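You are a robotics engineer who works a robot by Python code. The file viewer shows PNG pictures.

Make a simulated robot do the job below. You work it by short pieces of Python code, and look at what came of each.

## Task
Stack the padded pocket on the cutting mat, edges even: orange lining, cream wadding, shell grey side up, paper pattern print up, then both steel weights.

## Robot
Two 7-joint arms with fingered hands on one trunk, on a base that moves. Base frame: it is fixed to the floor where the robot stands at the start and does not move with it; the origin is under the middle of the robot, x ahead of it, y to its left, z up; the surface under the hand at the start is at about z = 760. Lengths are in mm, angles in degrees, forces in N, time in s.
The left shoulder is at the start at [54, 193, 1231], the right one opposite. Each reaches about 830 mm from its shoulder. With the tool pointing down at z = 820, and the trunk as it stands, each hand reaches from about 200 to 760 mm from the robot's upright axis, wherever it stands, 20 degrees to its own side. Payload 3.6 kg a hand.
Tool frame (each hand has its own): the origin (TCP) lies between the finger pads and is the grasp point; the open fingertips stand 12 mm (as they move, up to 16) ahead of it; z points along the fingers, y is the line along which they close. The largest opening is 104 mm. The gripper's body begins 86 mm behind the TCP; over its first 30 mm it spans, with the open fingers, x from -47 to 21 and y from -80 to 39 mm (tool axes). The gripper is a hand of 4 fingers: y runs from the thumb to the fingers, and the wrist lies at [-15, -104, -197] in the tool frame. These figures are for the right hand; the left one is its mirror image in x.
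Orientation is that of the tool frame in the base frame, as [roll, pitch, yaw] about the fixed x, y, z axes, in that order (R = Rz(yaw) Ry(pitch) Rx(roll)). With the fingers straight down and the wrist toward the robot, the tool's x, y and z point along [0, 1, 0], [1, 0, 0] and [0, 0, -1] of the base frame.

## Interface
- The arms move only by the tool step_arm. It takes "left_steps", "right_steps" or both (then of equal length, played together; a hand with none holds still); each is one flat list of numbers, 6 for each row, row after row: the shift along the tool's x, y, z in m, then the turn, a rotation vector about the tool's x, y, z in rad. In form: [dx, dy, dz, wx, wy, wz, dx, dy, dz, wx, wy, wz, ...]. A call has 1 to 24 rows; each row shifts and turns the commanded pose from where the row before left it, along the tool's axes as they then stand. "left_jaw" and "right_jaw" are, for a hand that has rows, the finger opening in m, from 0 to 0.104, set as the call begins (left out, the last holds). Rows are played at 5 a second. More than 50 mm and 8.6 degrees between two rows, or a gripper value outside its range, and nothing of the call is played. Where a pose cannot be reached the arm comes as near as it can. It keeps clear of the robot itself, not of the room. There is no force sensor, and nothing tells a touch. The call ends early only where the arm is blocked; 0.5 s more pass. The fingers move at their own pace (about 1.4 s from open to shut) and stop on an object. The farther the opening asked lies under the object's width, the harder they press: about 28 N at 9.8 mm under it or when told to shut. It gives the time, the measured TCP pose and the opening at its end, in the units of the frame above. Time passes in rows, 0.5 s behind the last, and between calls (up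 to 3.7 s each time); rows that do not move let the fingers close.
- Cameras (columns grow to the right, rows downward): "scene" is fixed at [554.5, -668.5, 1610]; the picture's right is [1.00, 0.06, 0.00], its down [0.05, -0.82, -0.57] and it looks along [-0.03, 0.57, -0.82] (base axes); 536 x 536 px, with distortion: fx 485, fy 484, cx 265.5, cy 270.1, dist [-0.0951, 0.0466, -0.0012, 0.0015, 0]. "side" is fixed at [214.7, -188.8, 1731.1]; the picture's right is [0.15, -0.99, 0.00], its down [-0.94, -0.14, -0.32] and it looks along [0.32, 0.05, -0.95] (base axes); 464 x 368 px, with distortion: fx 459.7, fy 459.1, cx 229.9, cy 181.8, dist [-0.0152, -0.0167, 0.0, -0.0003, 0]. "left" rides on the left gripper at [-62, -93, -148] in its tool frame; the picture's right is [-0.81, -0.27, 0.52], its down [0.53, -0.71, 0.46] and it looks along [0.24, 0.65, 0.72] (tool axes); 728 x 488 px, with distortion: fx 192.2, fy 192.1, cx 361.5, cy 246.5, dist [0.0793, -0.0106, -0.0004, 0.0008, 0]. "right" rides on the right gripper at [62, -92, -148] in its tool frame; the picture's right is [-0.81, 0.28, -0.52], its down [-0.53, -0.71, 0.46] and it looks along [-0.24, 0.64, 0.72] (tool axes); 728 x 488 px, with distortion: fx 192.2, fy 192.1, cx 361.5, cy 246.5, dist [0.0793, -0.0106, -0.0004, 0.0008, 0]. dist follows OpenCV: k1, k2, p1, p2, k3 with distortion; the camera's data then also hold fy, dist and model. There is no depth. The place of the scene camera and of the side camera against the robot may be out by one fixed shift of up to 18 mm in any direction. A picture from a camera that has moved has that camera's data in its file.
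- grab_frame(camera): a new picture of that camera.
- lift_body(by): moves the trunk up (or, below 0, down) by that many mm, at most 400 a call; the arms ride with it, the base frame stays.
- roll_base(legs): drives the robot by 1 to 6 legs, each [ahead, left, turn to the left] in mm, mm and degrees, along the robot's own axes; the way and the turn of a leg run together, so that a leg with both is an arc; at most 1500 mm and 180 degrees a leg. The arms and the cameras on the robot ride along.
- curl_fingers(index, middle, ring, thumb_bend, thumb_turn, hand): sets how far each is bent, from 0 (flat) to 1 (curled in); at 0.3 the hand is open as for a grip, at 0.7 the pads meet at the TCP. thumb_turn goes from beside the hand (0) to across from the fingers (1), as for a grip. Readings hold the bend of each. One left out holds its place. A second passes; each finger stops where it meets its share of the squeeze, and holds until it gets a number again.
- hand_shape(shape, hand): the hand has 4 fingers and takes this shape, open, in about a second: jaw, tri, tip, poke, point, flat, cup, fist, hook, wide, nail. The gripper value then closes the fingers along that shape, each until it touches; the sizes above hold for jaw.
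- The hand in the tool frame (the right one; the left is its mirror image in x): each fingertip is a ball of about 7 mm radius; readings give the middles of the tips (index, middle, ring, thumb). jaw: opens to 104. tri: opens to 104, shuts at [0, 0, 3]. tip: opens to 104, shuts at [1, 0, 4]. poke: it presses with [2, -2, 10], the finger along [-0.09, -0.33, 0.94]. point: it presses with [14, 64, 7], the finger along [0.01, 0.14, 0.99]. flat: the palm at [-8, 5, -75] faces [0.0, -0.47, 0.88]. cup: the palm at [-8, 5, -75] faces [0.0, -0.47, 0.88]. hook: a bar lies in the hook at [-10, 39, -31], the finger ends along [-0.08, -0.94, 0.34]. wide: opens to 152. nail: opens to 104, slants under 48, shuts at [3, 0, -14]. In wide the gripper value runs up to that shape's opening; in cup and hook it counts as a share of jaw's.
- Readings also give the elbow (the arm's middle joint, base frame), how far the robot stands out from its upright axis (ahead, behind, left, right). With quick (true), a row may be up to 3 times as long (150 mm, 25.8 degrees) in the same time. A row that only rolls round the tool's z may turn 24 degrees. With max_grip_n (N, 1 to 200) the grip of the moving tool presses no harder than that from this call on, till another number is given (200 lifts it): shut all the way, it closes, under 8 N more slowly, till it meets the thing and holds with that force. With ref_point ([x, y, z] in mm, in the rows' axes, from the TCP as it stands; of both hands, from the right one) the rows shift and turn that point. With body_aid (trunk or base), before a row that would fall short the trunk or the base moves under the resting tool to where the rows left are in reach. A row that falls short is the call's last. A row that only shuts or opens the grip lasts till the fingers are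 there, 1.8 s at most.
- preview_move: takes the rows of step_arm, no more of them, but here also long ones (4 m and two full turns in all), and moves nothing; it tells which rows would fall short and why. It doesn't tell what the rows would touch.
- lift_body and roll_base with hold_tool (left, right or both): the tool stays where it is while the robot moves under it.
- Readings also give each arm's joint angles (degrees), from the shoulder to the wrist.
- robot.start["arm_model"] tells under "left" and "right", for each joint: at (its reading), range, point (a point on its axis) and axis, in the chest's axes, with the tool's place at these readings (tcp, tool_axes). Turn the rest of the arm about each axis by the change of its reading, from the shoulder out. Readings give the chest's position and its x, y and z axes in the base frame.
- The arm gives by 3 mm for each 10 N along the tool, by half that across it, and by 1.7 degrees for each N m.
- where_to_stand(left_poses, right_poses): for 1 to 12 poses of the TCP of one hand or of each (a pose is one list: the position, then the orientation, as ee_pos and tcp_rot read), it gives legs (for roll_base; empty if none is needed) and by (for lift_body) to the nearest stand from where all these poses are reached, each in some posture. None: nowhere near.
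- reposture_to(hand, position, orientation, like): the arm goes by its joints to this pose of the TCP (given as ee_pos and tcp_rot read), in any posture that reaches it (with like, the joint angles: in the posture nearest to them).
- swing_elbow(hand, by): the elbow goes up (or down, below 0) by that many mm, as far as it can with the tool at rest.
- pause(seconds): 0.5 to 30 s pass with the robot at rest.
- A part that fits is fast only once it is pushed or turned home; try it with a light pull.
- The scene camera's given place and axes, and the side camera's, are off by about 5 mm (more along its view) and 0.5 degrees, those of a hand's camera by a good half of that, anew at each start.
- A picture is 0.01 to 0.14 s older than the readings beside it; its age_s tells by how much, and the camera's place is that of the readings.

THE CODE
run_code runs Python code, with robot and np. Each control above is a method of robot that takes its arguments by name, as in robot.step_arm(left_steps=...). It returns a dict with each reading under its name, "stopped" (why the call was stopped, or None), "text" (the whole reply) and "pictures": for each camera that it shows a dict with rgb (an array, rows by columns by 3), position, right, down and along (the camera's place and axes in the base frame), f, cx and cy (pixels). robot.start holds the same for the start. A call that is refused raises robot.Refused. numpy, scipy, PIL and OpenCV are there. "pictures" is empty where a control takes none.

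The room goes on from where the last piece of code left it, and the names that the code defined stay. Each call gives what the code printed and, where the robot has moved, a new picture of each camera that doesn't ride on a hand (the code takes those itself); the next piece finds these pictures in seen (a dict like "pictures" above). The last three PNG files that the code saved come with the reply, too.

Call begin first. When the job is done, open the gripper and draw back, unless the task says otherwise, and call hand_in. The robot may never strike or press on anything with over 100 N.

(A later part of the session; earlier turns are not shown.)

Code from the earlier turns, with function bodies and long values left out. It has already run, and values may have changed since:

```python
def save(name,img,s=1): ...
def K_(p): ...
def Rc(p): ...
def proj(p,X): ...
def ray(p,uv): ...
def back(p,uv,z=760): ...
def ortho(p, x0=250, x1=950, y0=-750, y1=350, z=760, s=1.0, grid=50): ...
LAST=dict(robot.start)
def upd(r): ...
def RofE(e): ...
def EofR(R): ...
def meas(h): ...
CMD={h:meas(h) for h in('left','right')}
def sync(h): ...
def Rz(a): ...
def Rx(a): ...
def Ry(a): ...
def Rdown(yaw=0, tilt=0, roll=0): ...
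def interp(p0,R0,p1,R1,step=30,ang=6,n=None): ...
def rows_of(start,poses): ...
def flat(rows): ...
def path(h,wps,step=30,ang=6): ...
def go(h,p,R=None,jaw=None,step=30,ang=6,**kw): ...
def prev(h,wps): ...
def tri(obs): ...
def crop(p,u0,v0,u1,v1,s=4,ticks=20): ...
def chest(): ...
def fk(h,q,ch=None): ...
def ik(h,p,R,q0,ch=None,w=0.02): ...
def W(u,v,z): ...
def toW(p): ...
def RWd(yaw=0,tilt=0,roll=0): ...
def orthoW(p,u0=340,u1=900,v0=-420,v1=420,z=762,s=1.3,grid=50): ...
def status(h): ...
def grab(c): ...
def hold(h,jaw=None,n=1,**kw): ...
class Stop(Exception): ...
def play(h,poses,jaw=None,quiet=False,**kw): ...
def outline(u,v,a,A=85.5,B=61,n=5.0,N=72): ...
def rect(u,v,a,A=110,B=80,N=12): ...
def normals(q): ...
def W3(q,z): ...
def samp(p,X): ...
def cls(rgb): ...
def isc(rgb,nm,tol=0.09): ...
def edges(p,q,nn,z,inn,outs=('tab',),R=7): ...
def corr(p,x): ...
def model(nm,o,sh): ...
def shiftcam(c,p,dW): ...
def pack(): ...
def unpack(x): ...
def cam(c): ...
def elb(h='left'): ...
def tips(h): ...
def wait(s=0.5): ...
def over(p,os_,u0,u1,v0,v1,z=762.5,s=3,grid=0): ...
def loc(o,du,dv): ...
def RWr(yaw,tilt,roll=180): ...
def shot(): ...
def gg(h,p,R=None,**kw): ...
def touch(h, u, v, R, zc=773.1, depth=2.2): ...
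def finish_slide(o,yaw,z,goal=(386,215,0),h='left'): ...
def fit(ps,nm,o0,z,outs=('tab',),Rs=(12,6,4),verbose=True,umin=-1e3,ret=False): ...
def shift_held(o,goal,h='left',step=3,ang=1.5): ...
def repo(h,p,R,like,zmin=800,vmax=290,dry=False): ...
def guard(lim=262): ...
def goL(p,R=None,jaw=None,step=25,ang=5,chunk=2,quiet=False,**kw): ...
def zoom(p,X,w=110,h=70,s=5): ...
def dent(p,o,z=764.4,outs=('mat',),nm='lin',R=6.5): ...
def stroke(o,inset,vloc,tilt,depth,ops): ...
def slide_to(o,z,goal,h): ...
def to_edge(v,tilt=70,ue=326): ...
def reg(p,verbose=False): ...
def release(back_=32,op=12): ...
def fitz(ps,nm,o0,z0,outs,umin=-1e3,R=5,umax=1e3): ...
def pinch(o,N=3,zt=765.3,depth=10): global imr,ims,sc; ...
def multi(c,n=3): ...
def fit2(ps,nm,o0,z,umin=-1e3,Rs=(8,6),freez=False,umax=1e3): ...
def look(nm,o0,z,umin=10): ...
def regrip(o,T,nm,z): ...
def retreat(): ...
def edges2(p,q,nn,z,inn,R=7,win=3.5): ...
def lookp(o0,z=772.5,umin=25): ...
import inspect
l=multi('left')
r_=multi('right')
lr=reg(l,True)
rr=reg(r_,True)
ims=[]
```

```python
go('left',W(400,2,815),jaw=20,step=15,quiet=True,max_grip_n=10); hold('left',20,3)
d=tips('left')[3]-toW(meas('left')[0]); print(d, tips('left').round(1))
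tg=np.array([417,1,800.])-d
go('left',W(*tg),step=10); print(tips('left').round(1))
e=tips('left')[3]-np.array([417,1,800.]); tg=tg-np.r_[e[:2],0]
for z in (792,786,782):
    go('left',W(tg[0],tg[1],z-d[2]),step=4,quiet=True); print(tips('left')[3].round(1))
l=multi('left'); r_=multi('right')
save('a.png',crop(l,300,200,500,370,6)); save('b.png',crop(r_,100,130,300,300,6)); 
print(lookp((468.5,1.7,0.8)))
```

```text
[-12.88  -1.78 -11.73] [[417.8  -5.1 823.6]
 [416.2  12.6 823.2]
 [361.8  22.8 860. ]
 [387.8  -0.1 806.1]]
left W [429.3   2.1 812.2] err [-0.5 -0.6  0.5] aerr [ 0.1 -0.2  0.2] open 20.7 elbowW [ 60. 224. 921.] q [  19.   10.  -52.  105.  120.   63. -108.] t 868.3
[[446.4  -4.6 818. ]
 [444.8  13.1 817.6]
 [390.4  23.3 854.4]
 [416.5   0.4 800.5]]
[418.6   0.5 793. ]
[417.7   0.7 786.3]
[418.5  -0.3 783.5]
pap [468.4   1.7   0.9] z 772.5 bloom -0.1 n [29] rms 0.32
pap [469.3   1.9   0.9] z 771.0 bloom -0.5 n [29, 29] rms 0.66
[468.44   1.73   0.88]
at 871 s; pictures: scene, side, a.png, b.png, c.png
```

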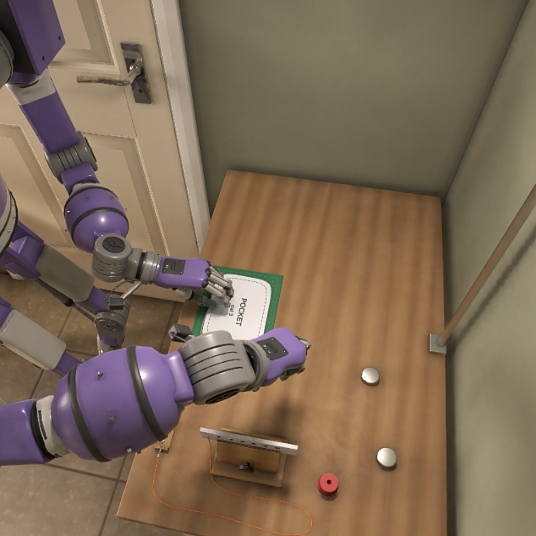

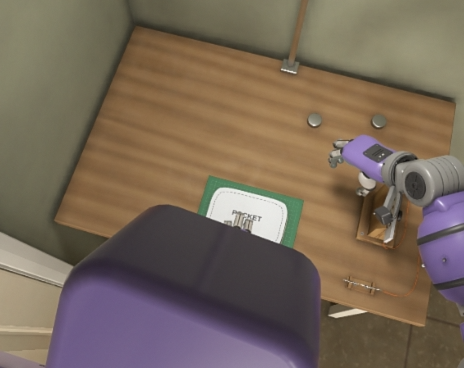

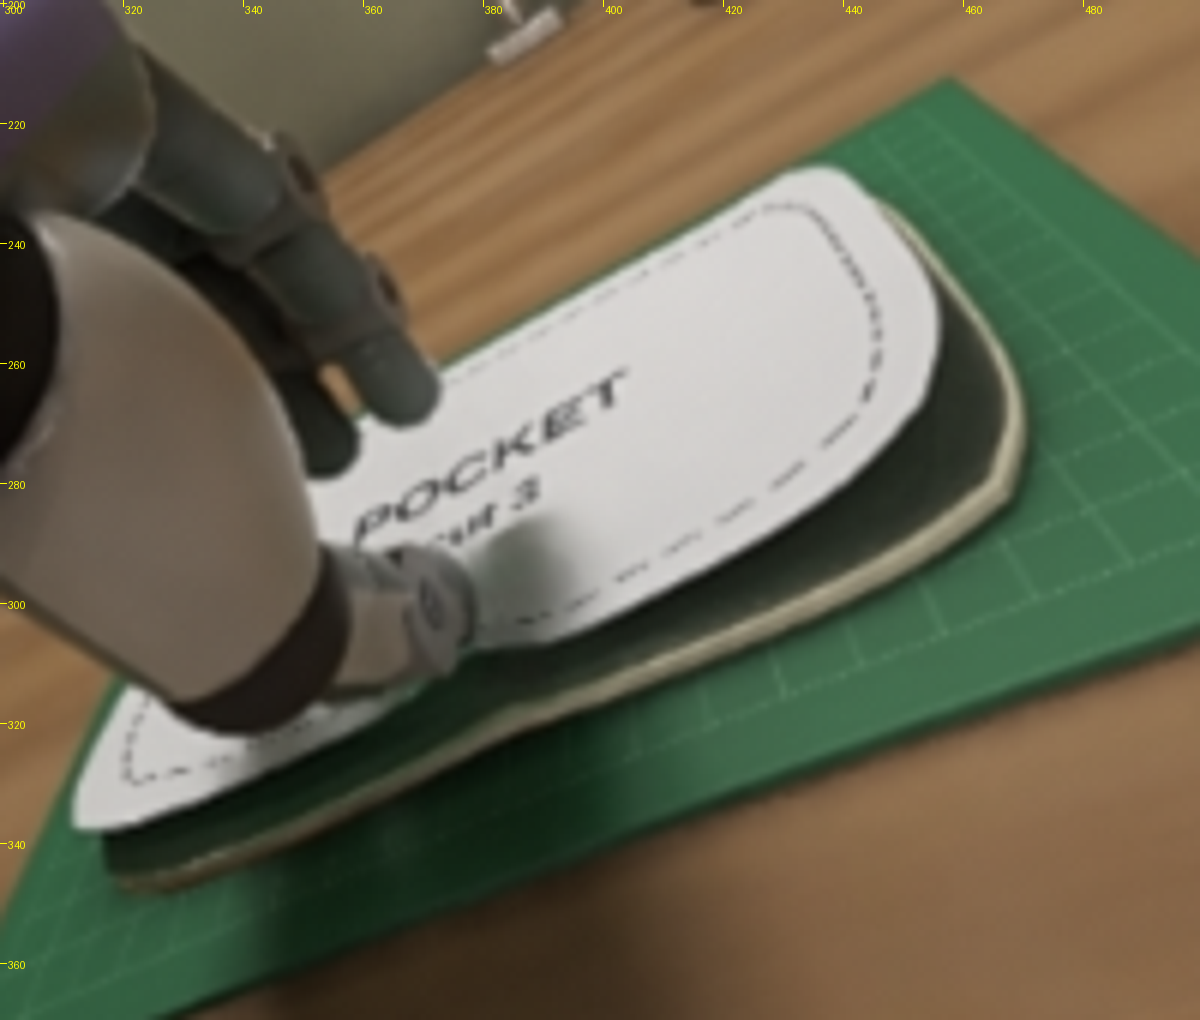

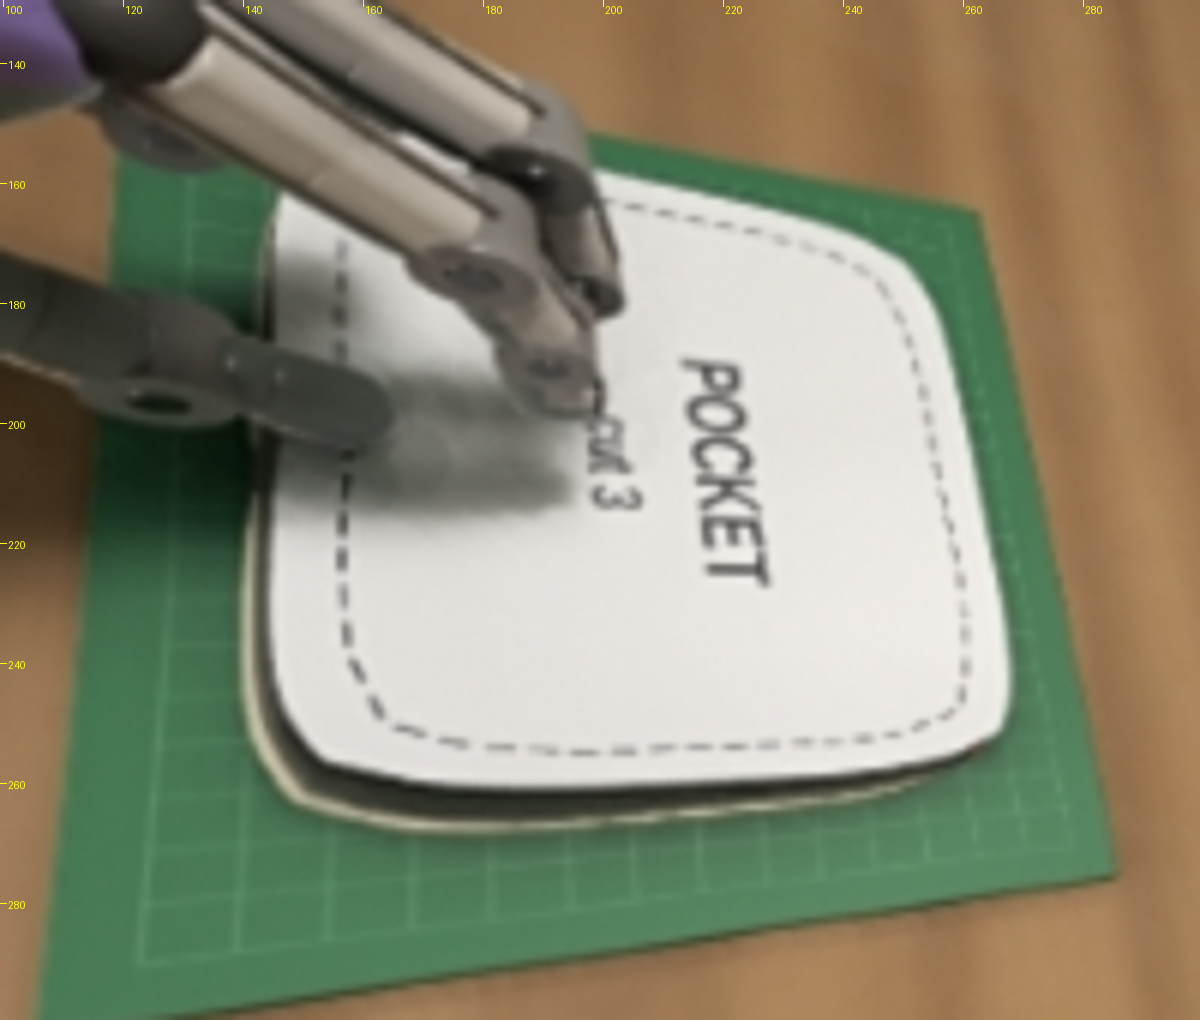

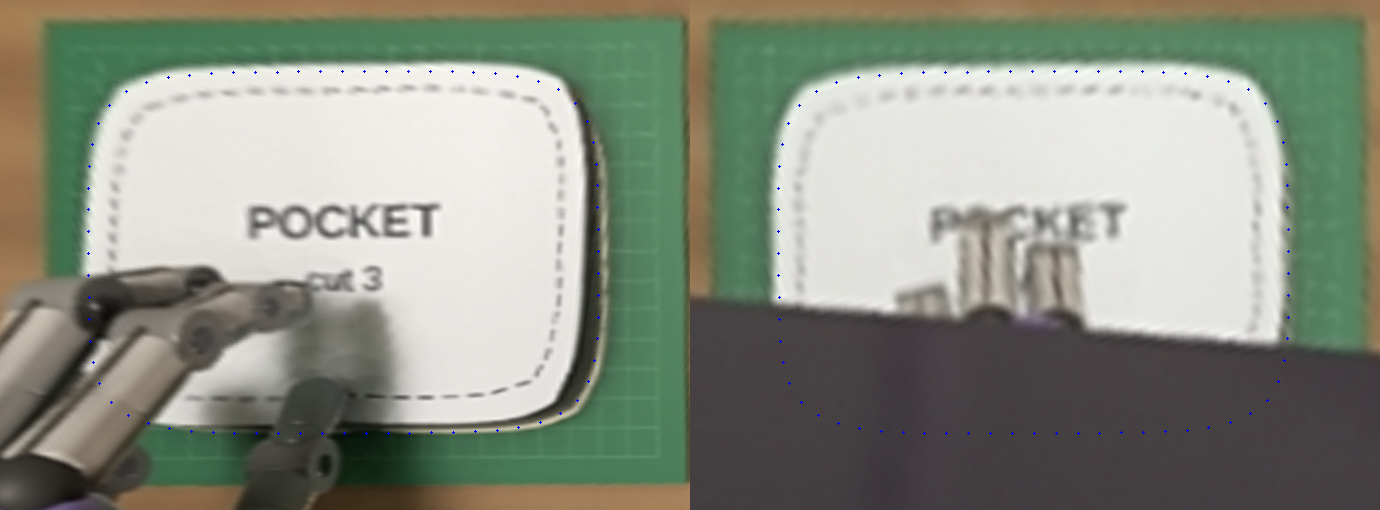

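```python
c=toW(CMD['left'][0])
go('left',W(c[0],c[1],c[2]-3),step=2,quiet=True); print(tips('left')[3].round(1))
print(lookp((468.5,1.7,0.8)))
go('left',W(c[0]-2.5,c[1]-0.5,c[2]-3),step=1,quiet=True); print(tips('left')[3].round(1))
l=multi('left'); r_=multi('right')
save('a.png',crop(l,300,200,500,370,6)); save('b.png',crop(r_,100,130,300,300,6)); 
print(lookp((467.5,1.7,0.8)))
```

```text
[418.1  -0.7 779.4]
pap [468.5   1.8   0.8] z 772.5 bloom -0.0 n [29] rms 0.31
pap [469.2   2.    0.9] z 771.7 bloom -0.4 n [29, 29] rms 0.53
[468.45   1.82   0.85]
[416.5  -0.9 781.3]
pap [466.1   1.6   1. ] z 772.5 bloom 0.1 n [29] rms 0.35
pap [466.7   1.7   1.2] z 771.7 bloom -0.4 n [29, 29] rms 0.55
[466.1    1.58   1.01]
at 873 s; pictures: scene, side, a.png, b.png, c.png
```

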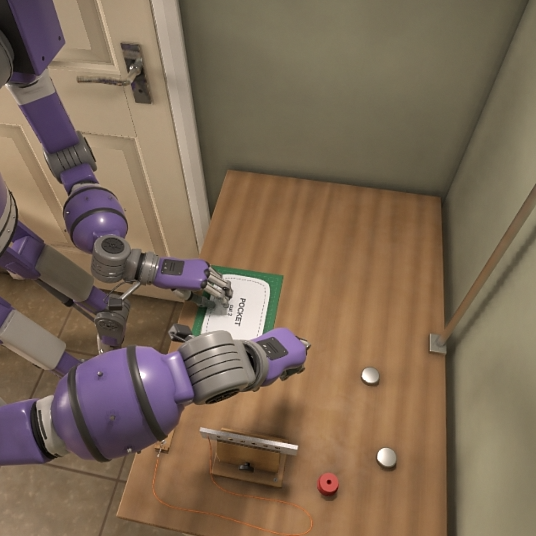

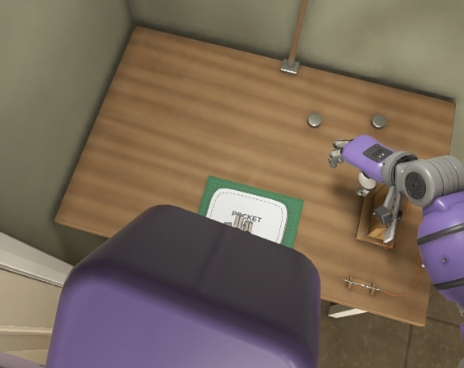

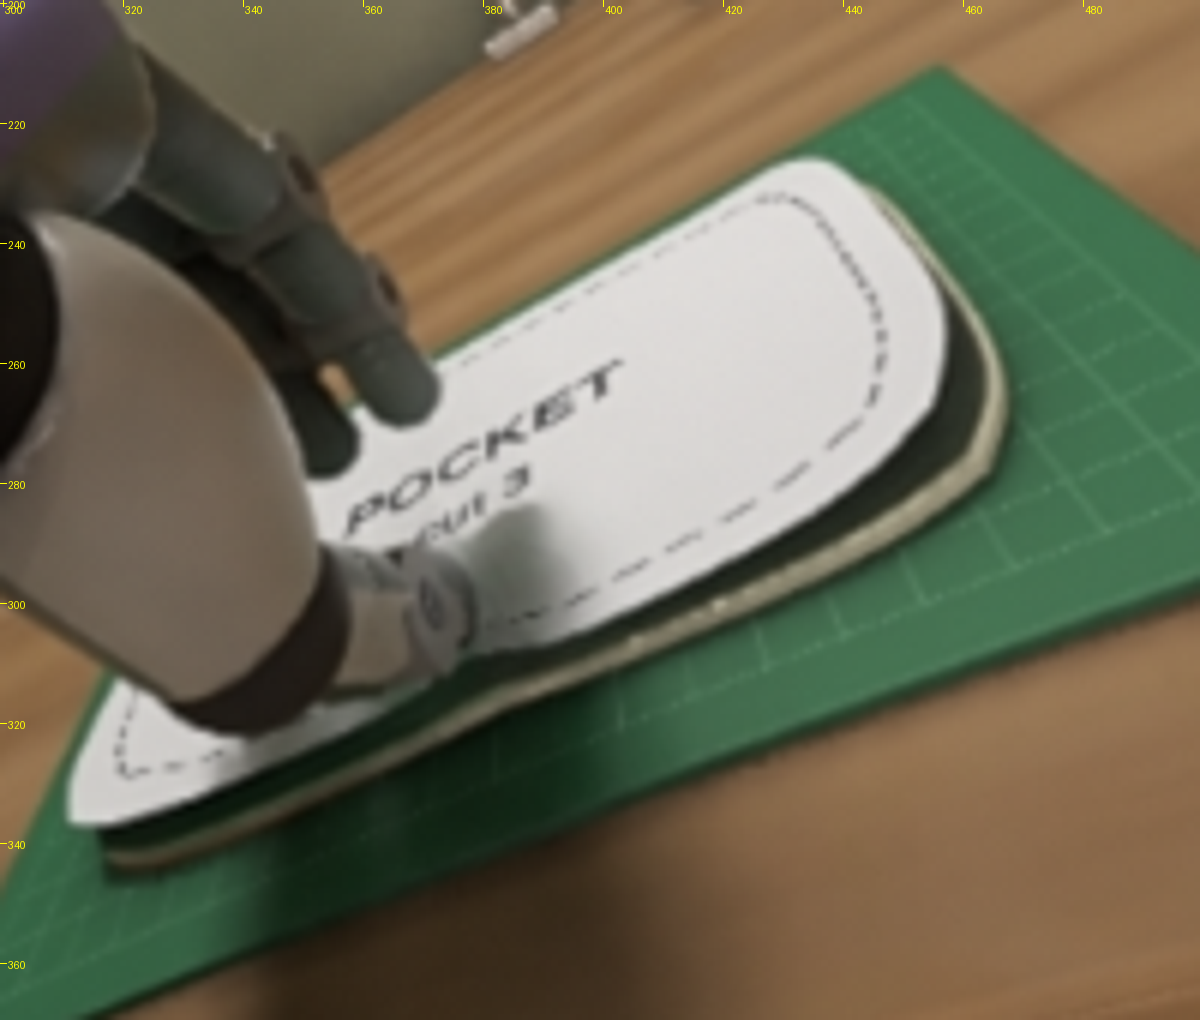

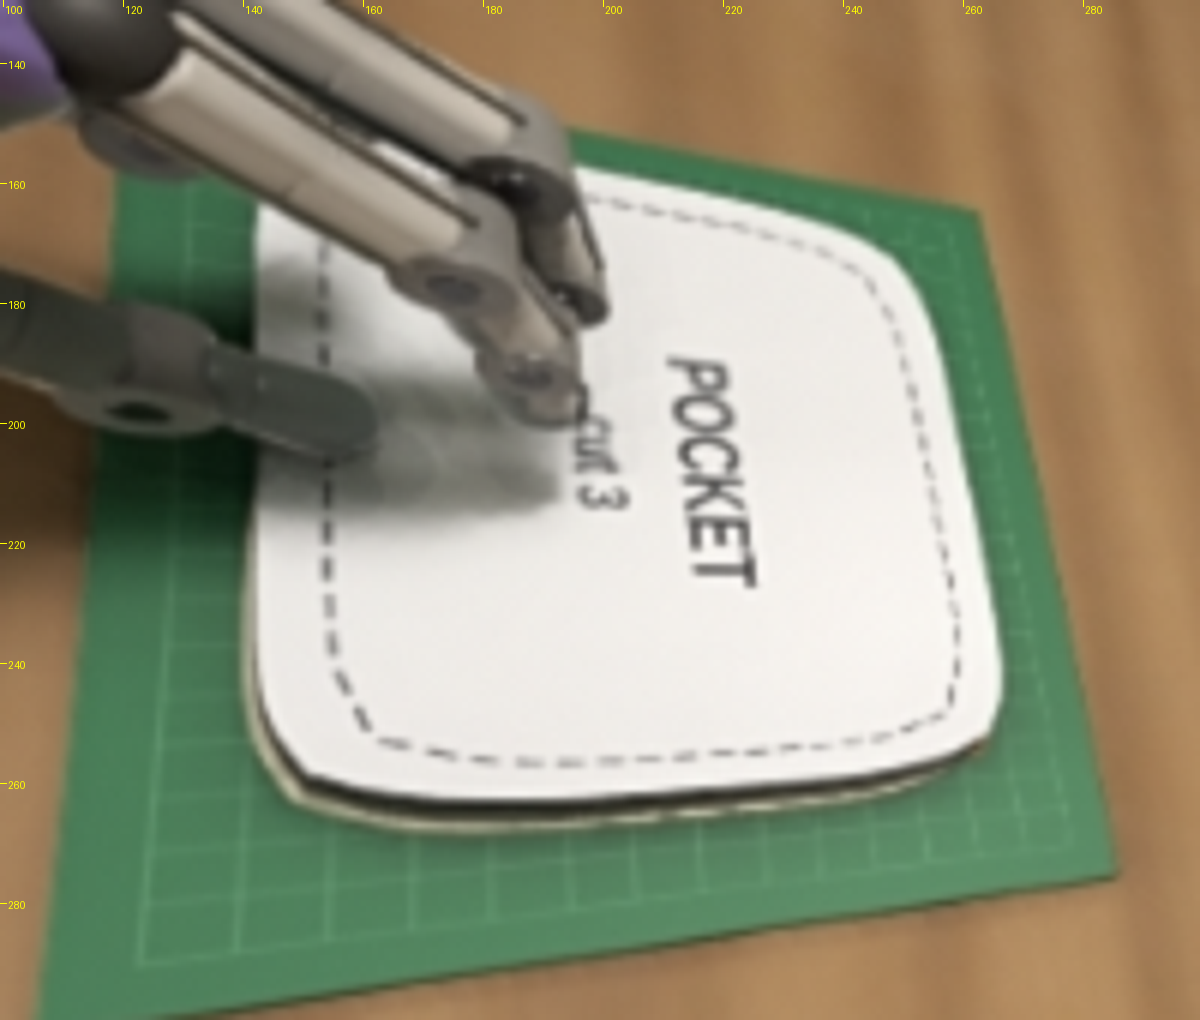

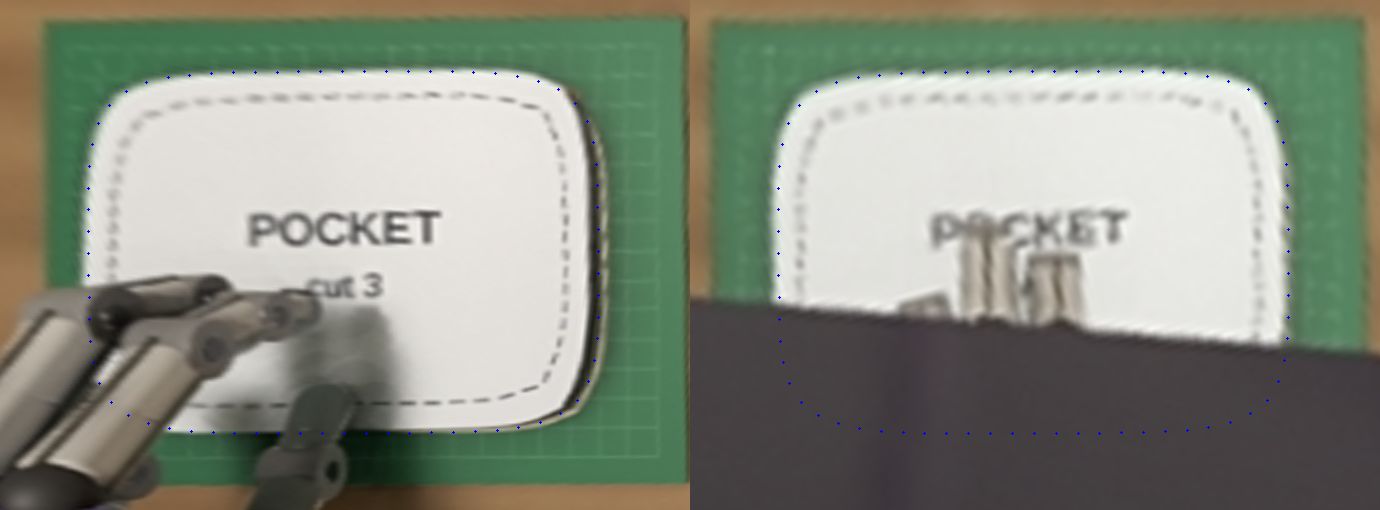

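```python
c=toW(CMD['left'][0])
go('left',W(c[0],c[1],c[2]-2.5),step=1.5,quiet=True); print(tips('left')[3].round(1))
go('left',W(c[0],c[1],c[2]-4.5),step=1.0,quiet=True); print(tips('left')[3].round(1)); status('left')
l=multi('left'); save('a.png',crop(l,300,200,500,370,6))
print(lookp((466.1,1.6,1.0)))
go('left',W(c[0],c[1],c[2]+10),step=2.5,quiet=True); print(tips('left')[3].round(1))
go('left',W(c[0]-30,c[1],c[2]+30),step=10,quiet=True); 
l=multi('left'); save('b.png',crop(l,300,200,500,370,6))
print(lookp((466.1,1.6,1.0)))
```

```text
[416.7  -1.4 777.9]
[416.1  -0.8 776.1]
left W [429.    1.  787.8] err [ 1.1 -1.9  1.6] aerr [ 0.1 -0.2  0.2] open 20.8 elbowW [ 55. 224. 923.] q [  19.   10.  -52.  100.  117.   61. -102.] t 874.0
pap [466.5   1.4   1.2] z 772.5 bloom -0.1 n [29] rms 0.29
pap [467.5   1.6   1.2] z 770.4 bloom -0.5 n [29, 29] rms 0.57
[466.49   1.38   1.18]
[416.9  -0.6 789.8]
pap [466.    1.4   1.1] z 772.5 bloom -0.0 n [29] rms 0.33
pap [467.1   1.7   1.1] z 770.4 bloom -0.5 n [29, 29] rms 0.56
[466.04   1.41   1.05]
at 877 s; pictures: scene, side, a.png, b.png, c.png
```

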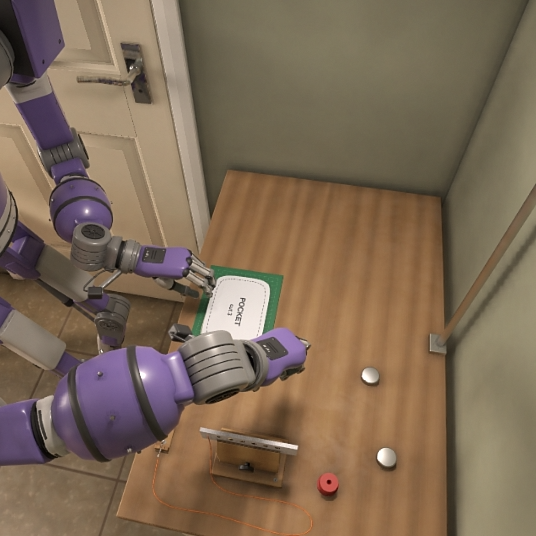

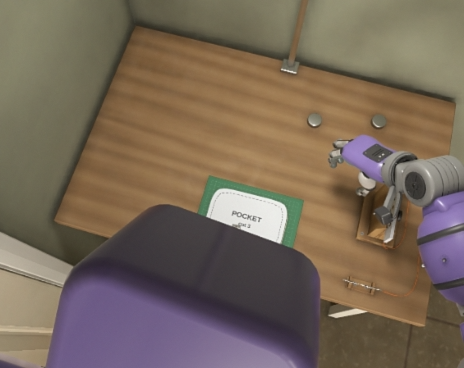

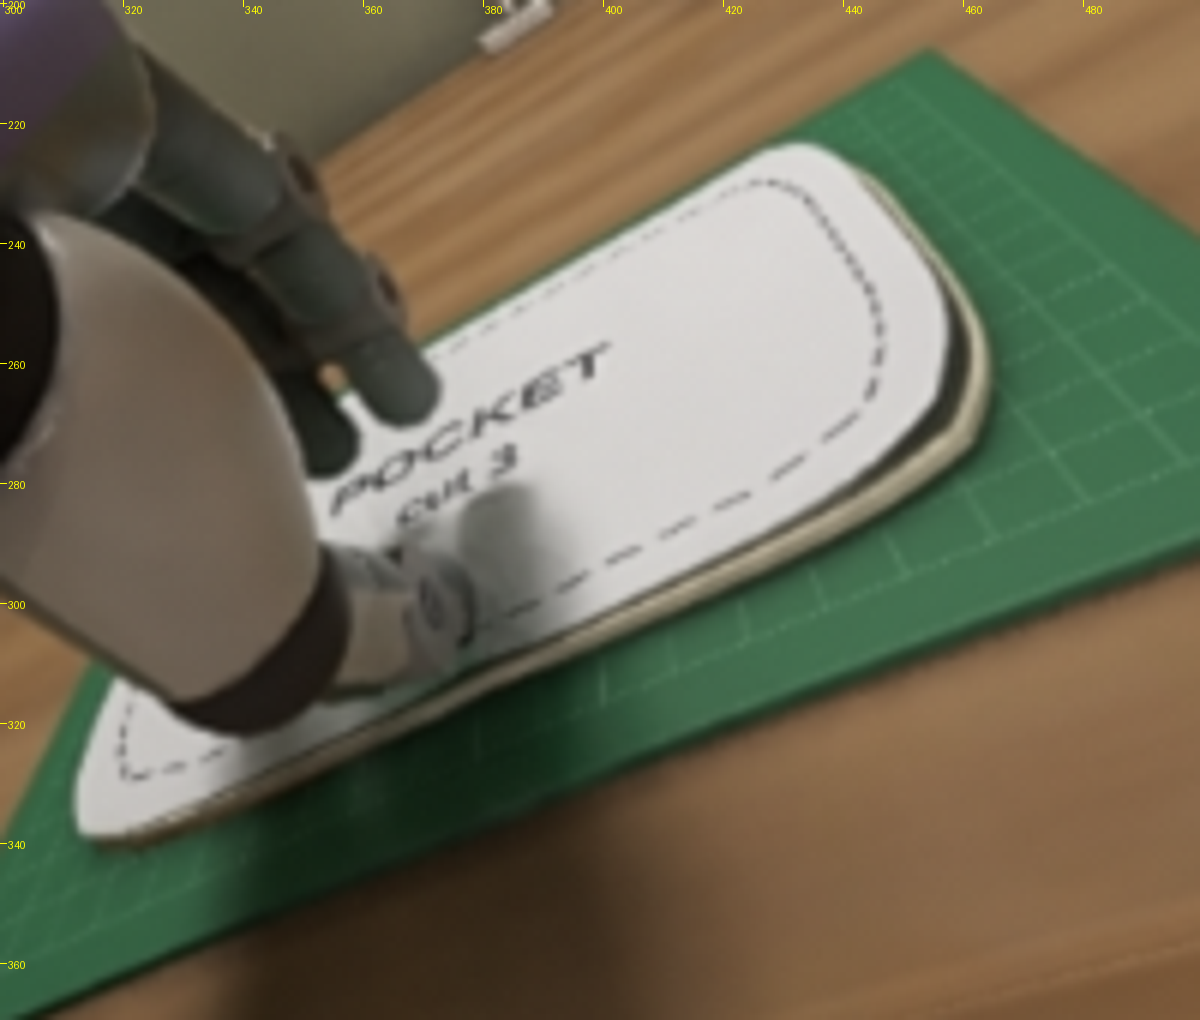

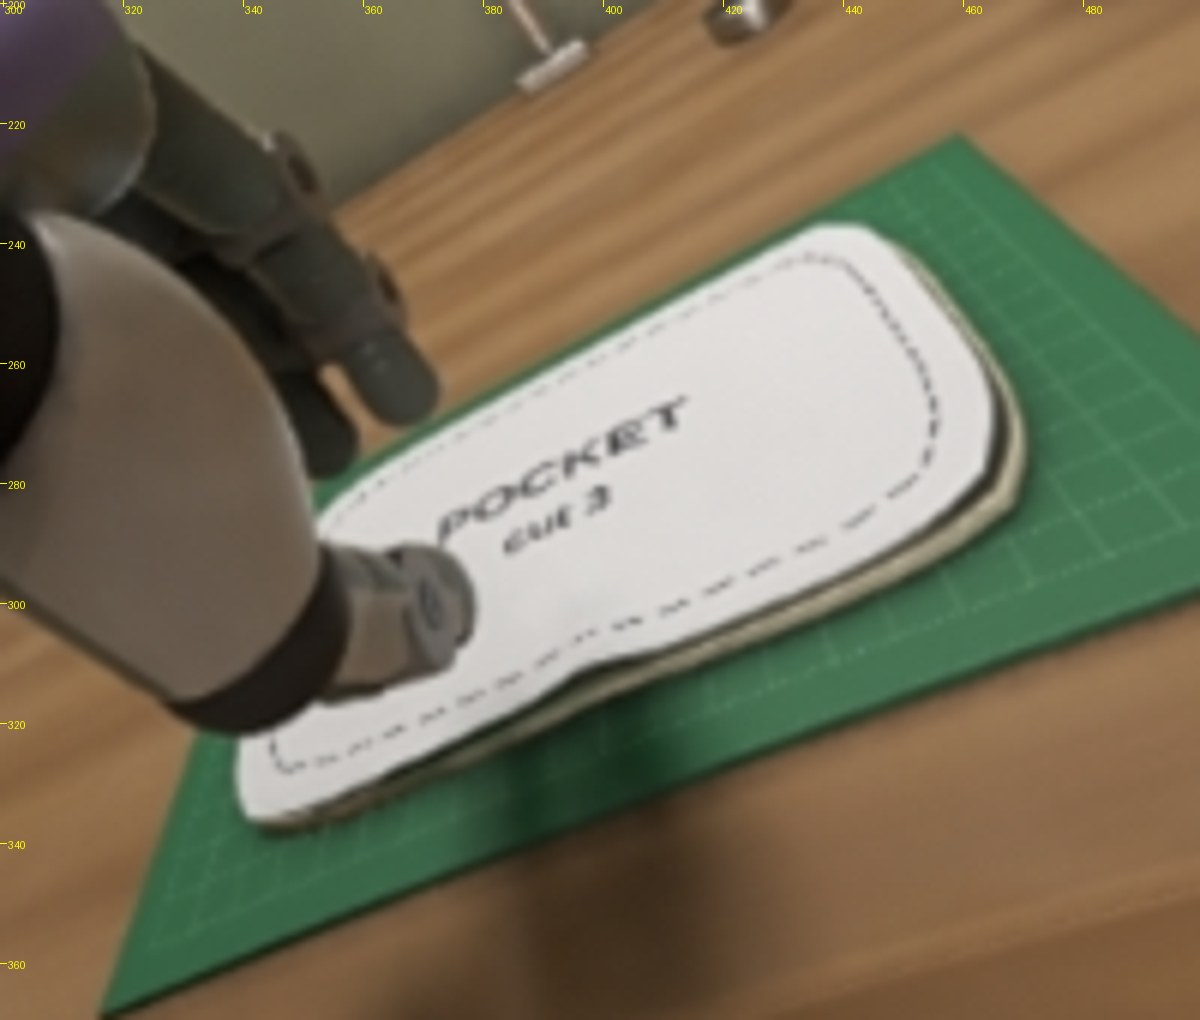

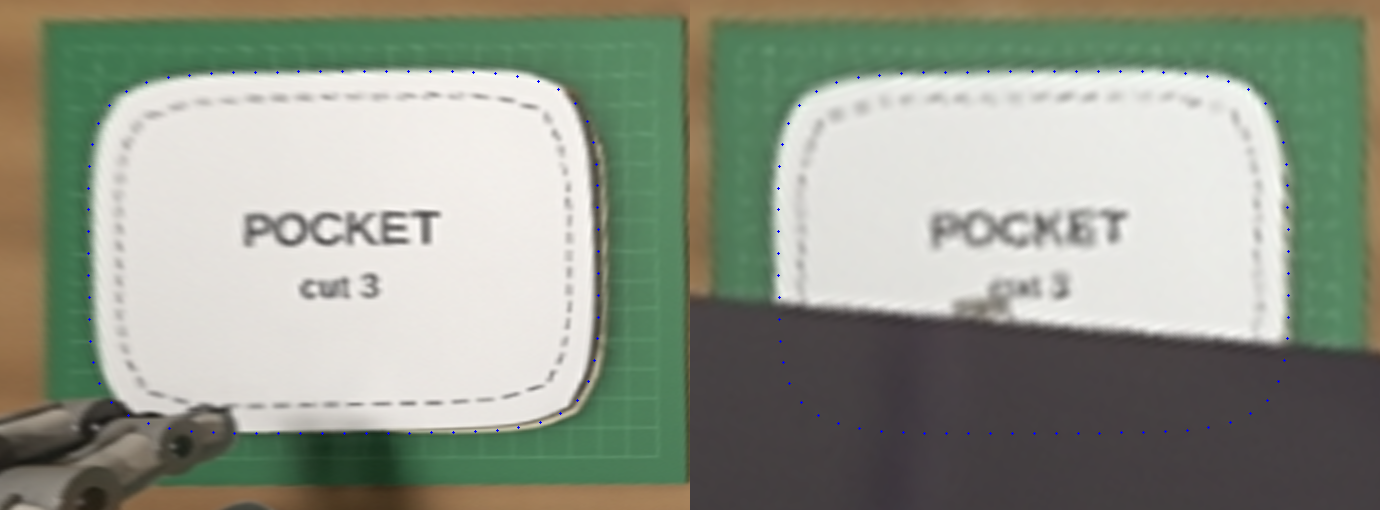

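```python
go('left',W(420,0,880),RWd(4,25),step=20,ang=4)
repo('left',W(480,130,900),RWd(0,15),[25,3,-10,122,0,-70,10],dry=True)
qa=np.array(LAST['left_joint angles']); qb,e,ae,el=ik('left',W(480,130,900),RWd(0,15),[25,3,-10,122,0,-70,10])
for s in np.linspace(0,1,11):
    a,S,pts=fk('left',qa+(qb-qa)*s); print(round(s,1),toW(a).round(),'elbow',toW(pts[3]).round(),'wrist',toW(pts[5]).round())
```

```text
left W [420.3  -2.4 882.1] err [ 0.3 -2.4  2.1] aerr [-0.1 -0.   0.3] open 21.2 elbowW [ 71. 213. 922.] q [  22.    8.  -49.  121.  136.   76. -129.] t 878.1
to [ 21.9   2.2 -11.6 125.7  -8.  -74.3  11. ] err 0.0 0.0 min z 883 elbow v 201 214 tool v -69 130
0.0 [421.  -1. 883.] elbow [ 72. 214. 921.] wrist [ 242.    1. 1017.]
0.1 [471.   5. 963.] elbow [ 73. 212. 921.] wrist [ 256.   12. 1023.]
0.2 [ 491.    4. 1042.] elbow [ 75. 211. 921.] wrist [ 268.   24. 1028.]
0.3 [ 488.  -10. 1102.] elbow [ 76. 209. 921.] wrist [ 280.   37. 1034.]
0.4 [ 475.  -34. 1132.] elbow [ 77. 208. 921.] wrist [ 290.   51. 1039.]
0.5 [ 466.  -58. 1128.] elbow [ 78. 206. 921.] wrist [ 300.   66. 1044.]
0.6 [ 467.  -69. 1094.] elbow [ 79. 205. 921.] wrist [ 308.   81. 1048.]
0.7 [ 478.  -56. 1043.] elbow [ 80. 204. 921.] wrist [ 315.   96. 1052.]
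0.8 [490. -15. 986.] elbow [ 81. 203. 921.] wrist [ 320.  112. 1056.]
0.9 [494.  50. 936.] elbow [ 82. 202. 921.] wrist [ 325.  128. 1060.]
1.0 [480. 130. 900.] elbow [ 82. 201. 921.] wrist [ 328.  145. 1063.]
at 878 s; pictures: scene, side
```

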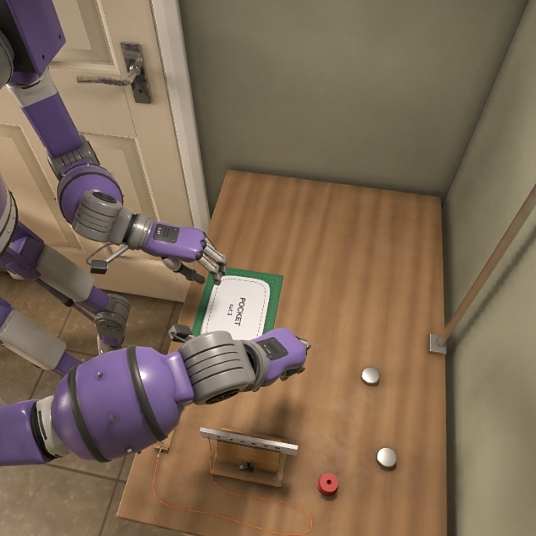

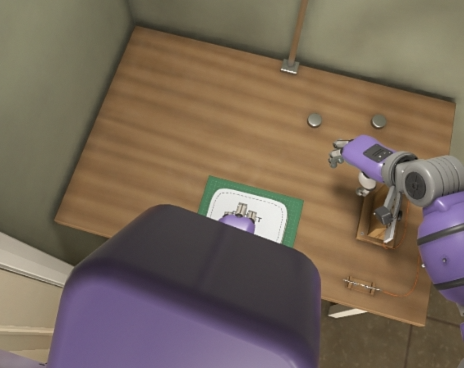

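```python
go('right',W(590,-200,960),RWd(40),step=25)
try:
    repo('left',W(480,130,900),RWd(0,15),[25,3,-10,122,0,-70,10])
except robot.Refused as e: print('refused',e)
```

```text
right W [ 589.8 -201.5  962.1] err [-0.2 -1.5  2.1] aerr [ 0.1 -0.2  0.1] open 56.9 elbowW [ 260. -404. 1126.] q [ 80.  47. -55.  86.  74. -62. -11.] t 879.1
to [ 21.9   2.2 -11.6 125.7  -8.  -74.3  11. ] err 0.0 0.0 min z 882 elbow v 201 214 tool v -69 130
left W [480.  129.9 900.3] err [-0.  -0.1  0.3] aerr [-0.  -0.   0.2] open 21.3 elbowW [ 98. 257. 931.] q [ 25.  13. -19. 126.  -6. -76.  24.] t 882.8
at 883 s; pictures: scene, side
```

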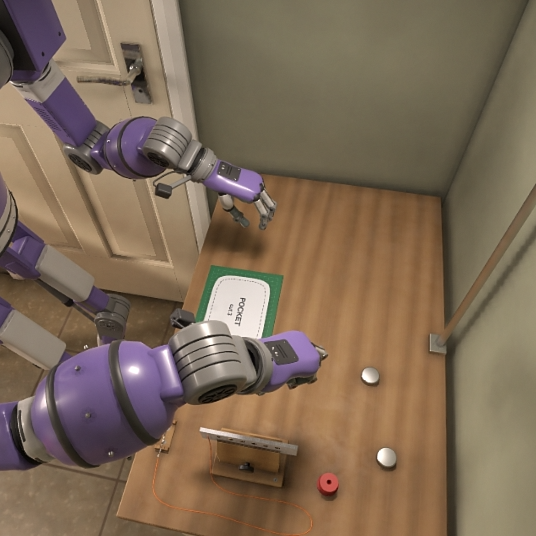

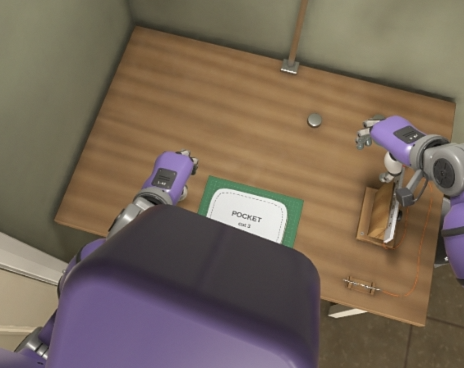

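```python
guard(245); status('left')
l=multi('left'); save('a.png',l['rgb'],1.5)
qn=LAST['right_joint angles']
for (u,v) in [(743,-87),(782,-234)]:
    for yaw in (0,20,40):
        for tilt in (0,10,20):
            try:
                qb,e,ae,el=ik('right',W(u,v,773),RWd(yaw,tilt),qn)
                print(u,v,yaw,tilt,np.round(qb),e,ae,np.round(toW(el)) if np.size(el)==3 else el)
            except Exception as ex: print(ex)
```

```text
left W [480.1 130.1 900.5] err [0.1 0.1 0.5] aerr [-0.1 -0.  -0. ] open 21.3 elbowW [ 85. 208. 921.] q [ 22.   4. -13. 126.  -8. -75.  13.] t 883.7
743 -87 0 0 [ 84.  -3. -71.  11.  44. -27.  30.] 32.6 5.4 [ 334. -148. 1098.]
743 -87 0 10 [ 82.  -3. -71.  11.  30. -19.  43.] 20.5 2.4 [ 327. -147. 1087.]
743 -87 0 20 [ 79.  -3. -68.  11.  -7. -14.  75.] 11.8 0.7 [ 320. -146. 1074.]
743 -87 20 0 [ 84.  -0. -61.  11.  64. -25. -14.] 36.1 6.3 [ 335. -162. 1099.]
743 -87 20 10 [ 81.   0. -56.  11.  70. -17. -25.] 25.1 3.5 [ 331. -167. 1088.]
743 -87 20 20 [ 77.  -0. -40.  11.  87. -11. -58.] 17.4 1.8 [ 323. -172. 1075.]
743 -87 40 0 [ 84.   1. -52.  11.  78. -31. -50.] 45.4 9.1 [ 338. -174. 1101.]
743 -87 40 10 [ 81.   2. -42.  11.  86. -28. -66.] 38.3 7.0 [ 333. -182. 1091.]
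743 -87 40 20 [ 78.   3. -30.  11.  96. -27. -86.] 34.6 5.9 [ 327. -190. 1079.]
782 -234 0 0 [ 83.   9. -53.  11.  48. -23.   5.] 57.1 8.8 [ 337. -215. 1100.]
782 -234 0 10 [ 81.   9. -53.  11.  46. -14.   7.] 47.0 5.4 [ 332. -215. 1090.]
782 -234 0 20 [ 78.   8. -41.  11.  35.  -6.   7.] 39.8 2.7 [ 325. -216. 1079.]
782 -234 20 0 [ 83.  11. -49.  11.  71. -25. -36.] 63.3 11.0 [ 336. -226. 1102.]
782 -234 20 10 [ 81.  11. -41.  11.  81. -20. -52.] 55.5 8.3 [ 331. -230. 1092.]
782 -234 20 20 [ 78.  11. -29.  11.  96. -18. -77.] 50.6 6.6 [ 324. -235. 1081.]
782 -234 40 0 [ 84.  12. -49.  11.  86. -32. -65.] 73.6 14.7 [ 336. -235. 1105.]
782 -234 40 10 [ 81.  13. -39.  11.  93. -31. -78.] 69.4 13.2 [ 331. -241. 1096.]
782 -234 40 20 [ 79.  13. -30.  11. 102. -31. -92.] 67.7 12.6 [ 325. -248. 1087.]
at 884 s; pictures: scene, side, a.png
```

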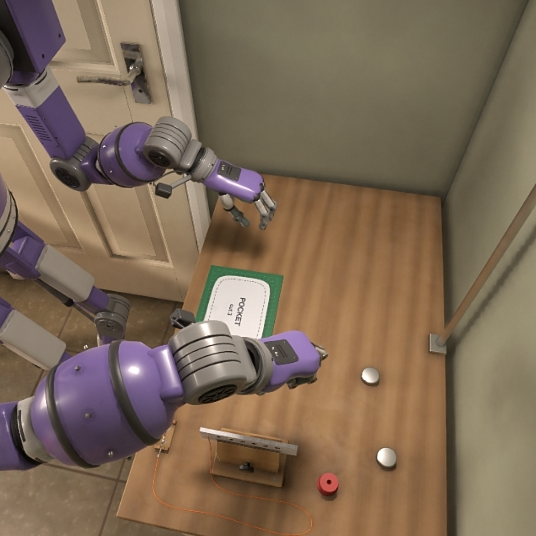

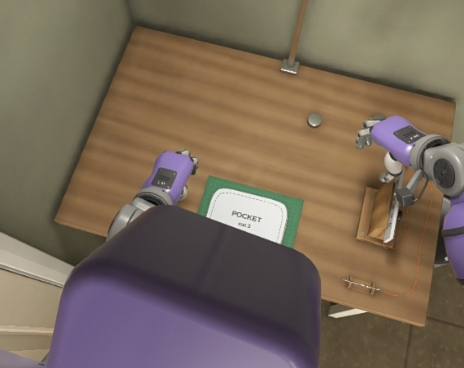

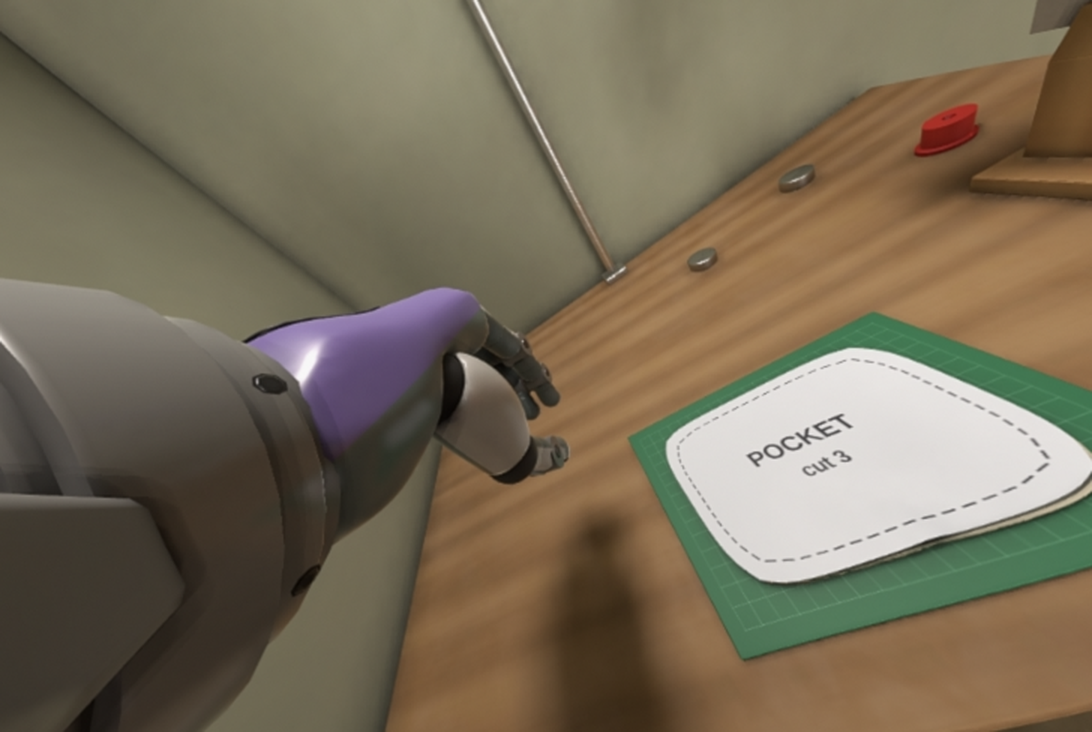

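```python
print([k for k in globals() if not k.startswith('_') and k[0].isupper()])
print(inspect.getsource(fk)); print({k:v for k,v in LAST.items() if k not in('text','pictures')})
P=[list(map(float,np.r_[W(u,v,z),EofR(RWd(0))])) for u,v,z in [(743,-87,772),(782,-234,772),(782,-234,850),(466,-45,785)]]
print(robot.where_to_stand(right_poses=P)['text'])
```

```text
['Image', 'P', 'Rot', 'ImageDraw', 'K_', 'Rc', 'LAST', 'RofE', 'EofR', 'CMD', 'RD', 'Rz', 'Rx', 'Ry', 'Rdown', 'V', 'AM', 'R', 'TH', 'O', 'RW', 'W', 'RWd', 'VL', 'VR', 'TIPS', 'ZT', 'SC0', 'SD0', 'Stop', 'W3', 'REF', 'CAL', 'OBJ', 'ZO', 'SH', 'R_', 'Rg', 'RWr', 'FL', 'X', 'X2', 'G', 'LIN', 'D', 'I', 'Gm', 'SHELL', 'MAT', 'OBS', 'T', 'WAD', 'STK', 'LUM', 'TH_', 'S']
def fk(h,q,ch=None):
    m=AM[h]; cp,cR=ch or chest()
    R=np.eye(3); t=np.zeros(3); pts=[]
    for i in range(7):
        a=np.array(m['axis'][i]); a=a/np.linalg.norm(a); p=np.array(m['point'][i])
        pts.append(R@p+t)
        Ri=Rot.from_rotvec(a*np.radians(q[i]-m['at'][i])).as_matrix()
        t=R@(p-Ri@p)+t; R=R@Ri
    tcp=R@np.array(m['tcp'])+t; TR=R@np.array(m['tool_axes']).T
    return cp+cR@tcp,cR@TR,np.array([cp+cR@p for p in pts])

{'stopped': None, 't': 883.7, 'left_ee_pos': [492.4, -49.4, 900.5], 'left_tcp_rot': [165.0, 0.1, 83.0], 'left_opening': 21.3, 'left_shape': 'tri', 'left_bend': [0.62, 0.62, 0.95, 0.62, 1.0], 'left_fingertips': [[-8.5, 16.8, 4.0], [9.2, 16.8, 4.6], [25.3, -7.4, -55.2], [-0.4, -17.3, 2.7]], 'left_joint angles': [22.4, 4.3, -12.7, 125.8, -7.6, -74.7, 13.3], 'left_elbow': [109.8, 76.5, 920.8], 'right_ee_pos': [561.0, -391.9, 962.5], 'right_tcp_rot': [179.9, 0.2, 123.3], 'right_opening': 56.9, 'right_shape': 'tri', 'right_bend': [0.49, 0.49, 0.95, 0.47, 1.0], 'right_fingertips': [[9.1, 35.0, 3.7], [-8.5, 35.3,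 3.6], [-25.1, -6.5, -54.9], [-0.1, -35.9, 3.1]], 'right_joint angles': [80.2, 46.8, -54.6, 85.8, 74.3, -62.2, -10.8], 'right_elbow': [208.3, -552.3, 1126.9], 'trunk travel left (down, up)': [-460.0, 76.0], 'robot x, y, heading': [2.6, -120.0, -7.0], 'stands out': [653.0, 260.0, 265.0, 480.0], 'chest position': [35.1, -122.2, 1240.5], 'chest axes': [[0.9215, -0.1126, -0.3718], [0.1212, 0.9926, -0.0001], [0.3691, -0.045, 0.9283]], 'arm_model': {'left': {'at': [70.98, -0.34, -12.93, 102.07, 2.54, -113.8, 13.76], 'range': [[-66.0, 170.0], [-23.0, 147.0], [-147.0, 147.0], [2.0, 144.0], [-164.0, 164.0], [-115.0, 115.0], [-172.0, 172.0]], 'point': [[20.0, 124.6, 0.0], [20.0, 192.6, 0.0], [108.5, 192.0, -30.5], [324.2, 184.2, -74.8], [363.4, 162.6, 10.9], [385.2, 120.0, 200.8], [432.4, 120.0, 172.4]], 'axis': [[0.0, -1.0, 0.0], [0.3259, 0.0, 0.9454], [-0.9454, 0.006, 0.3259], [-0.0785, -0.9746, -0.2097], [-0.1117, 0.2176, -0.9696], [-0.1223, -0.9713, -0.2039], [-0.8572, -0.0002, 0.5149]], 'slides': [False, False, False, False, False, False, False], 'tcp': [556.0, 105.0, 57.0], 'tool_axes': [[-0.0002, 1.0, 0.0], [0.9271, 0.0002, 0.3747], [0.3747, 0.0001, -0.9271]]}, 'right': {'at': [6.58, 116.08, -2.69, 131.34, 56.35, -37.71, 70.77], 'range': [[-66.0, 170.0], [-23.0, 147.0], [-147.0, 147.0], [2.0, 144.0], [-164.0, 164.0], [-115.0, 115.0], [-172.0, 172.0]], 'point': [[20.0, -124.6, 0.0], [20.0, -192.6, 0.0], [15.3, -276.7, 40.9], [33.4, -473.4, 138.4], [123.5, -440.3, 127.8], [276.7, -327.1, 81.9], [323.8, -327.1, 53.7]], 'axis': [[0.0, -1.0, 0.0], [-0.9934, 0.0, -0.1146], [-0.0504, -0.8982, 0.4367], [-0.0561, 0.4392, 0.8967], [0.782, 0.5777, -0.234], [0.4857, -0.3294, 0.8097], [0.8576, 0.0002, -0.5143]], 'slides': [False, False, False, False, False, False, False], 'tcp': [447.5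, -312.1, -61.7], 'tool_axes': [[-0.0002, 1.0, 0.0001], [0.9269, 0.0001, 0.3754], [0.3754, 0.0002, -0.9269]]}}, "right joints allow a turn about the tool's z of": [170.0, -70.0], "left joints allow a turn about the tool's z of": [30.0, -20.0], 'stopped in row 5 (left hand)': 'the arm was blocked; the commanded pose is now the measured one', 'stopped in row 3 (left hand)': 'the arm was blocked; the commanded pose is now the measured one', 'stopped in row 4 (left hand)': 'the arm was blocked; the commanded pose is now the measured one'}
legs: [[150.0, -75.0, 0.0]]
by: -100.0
at 884 s; pictures: scene, side
```

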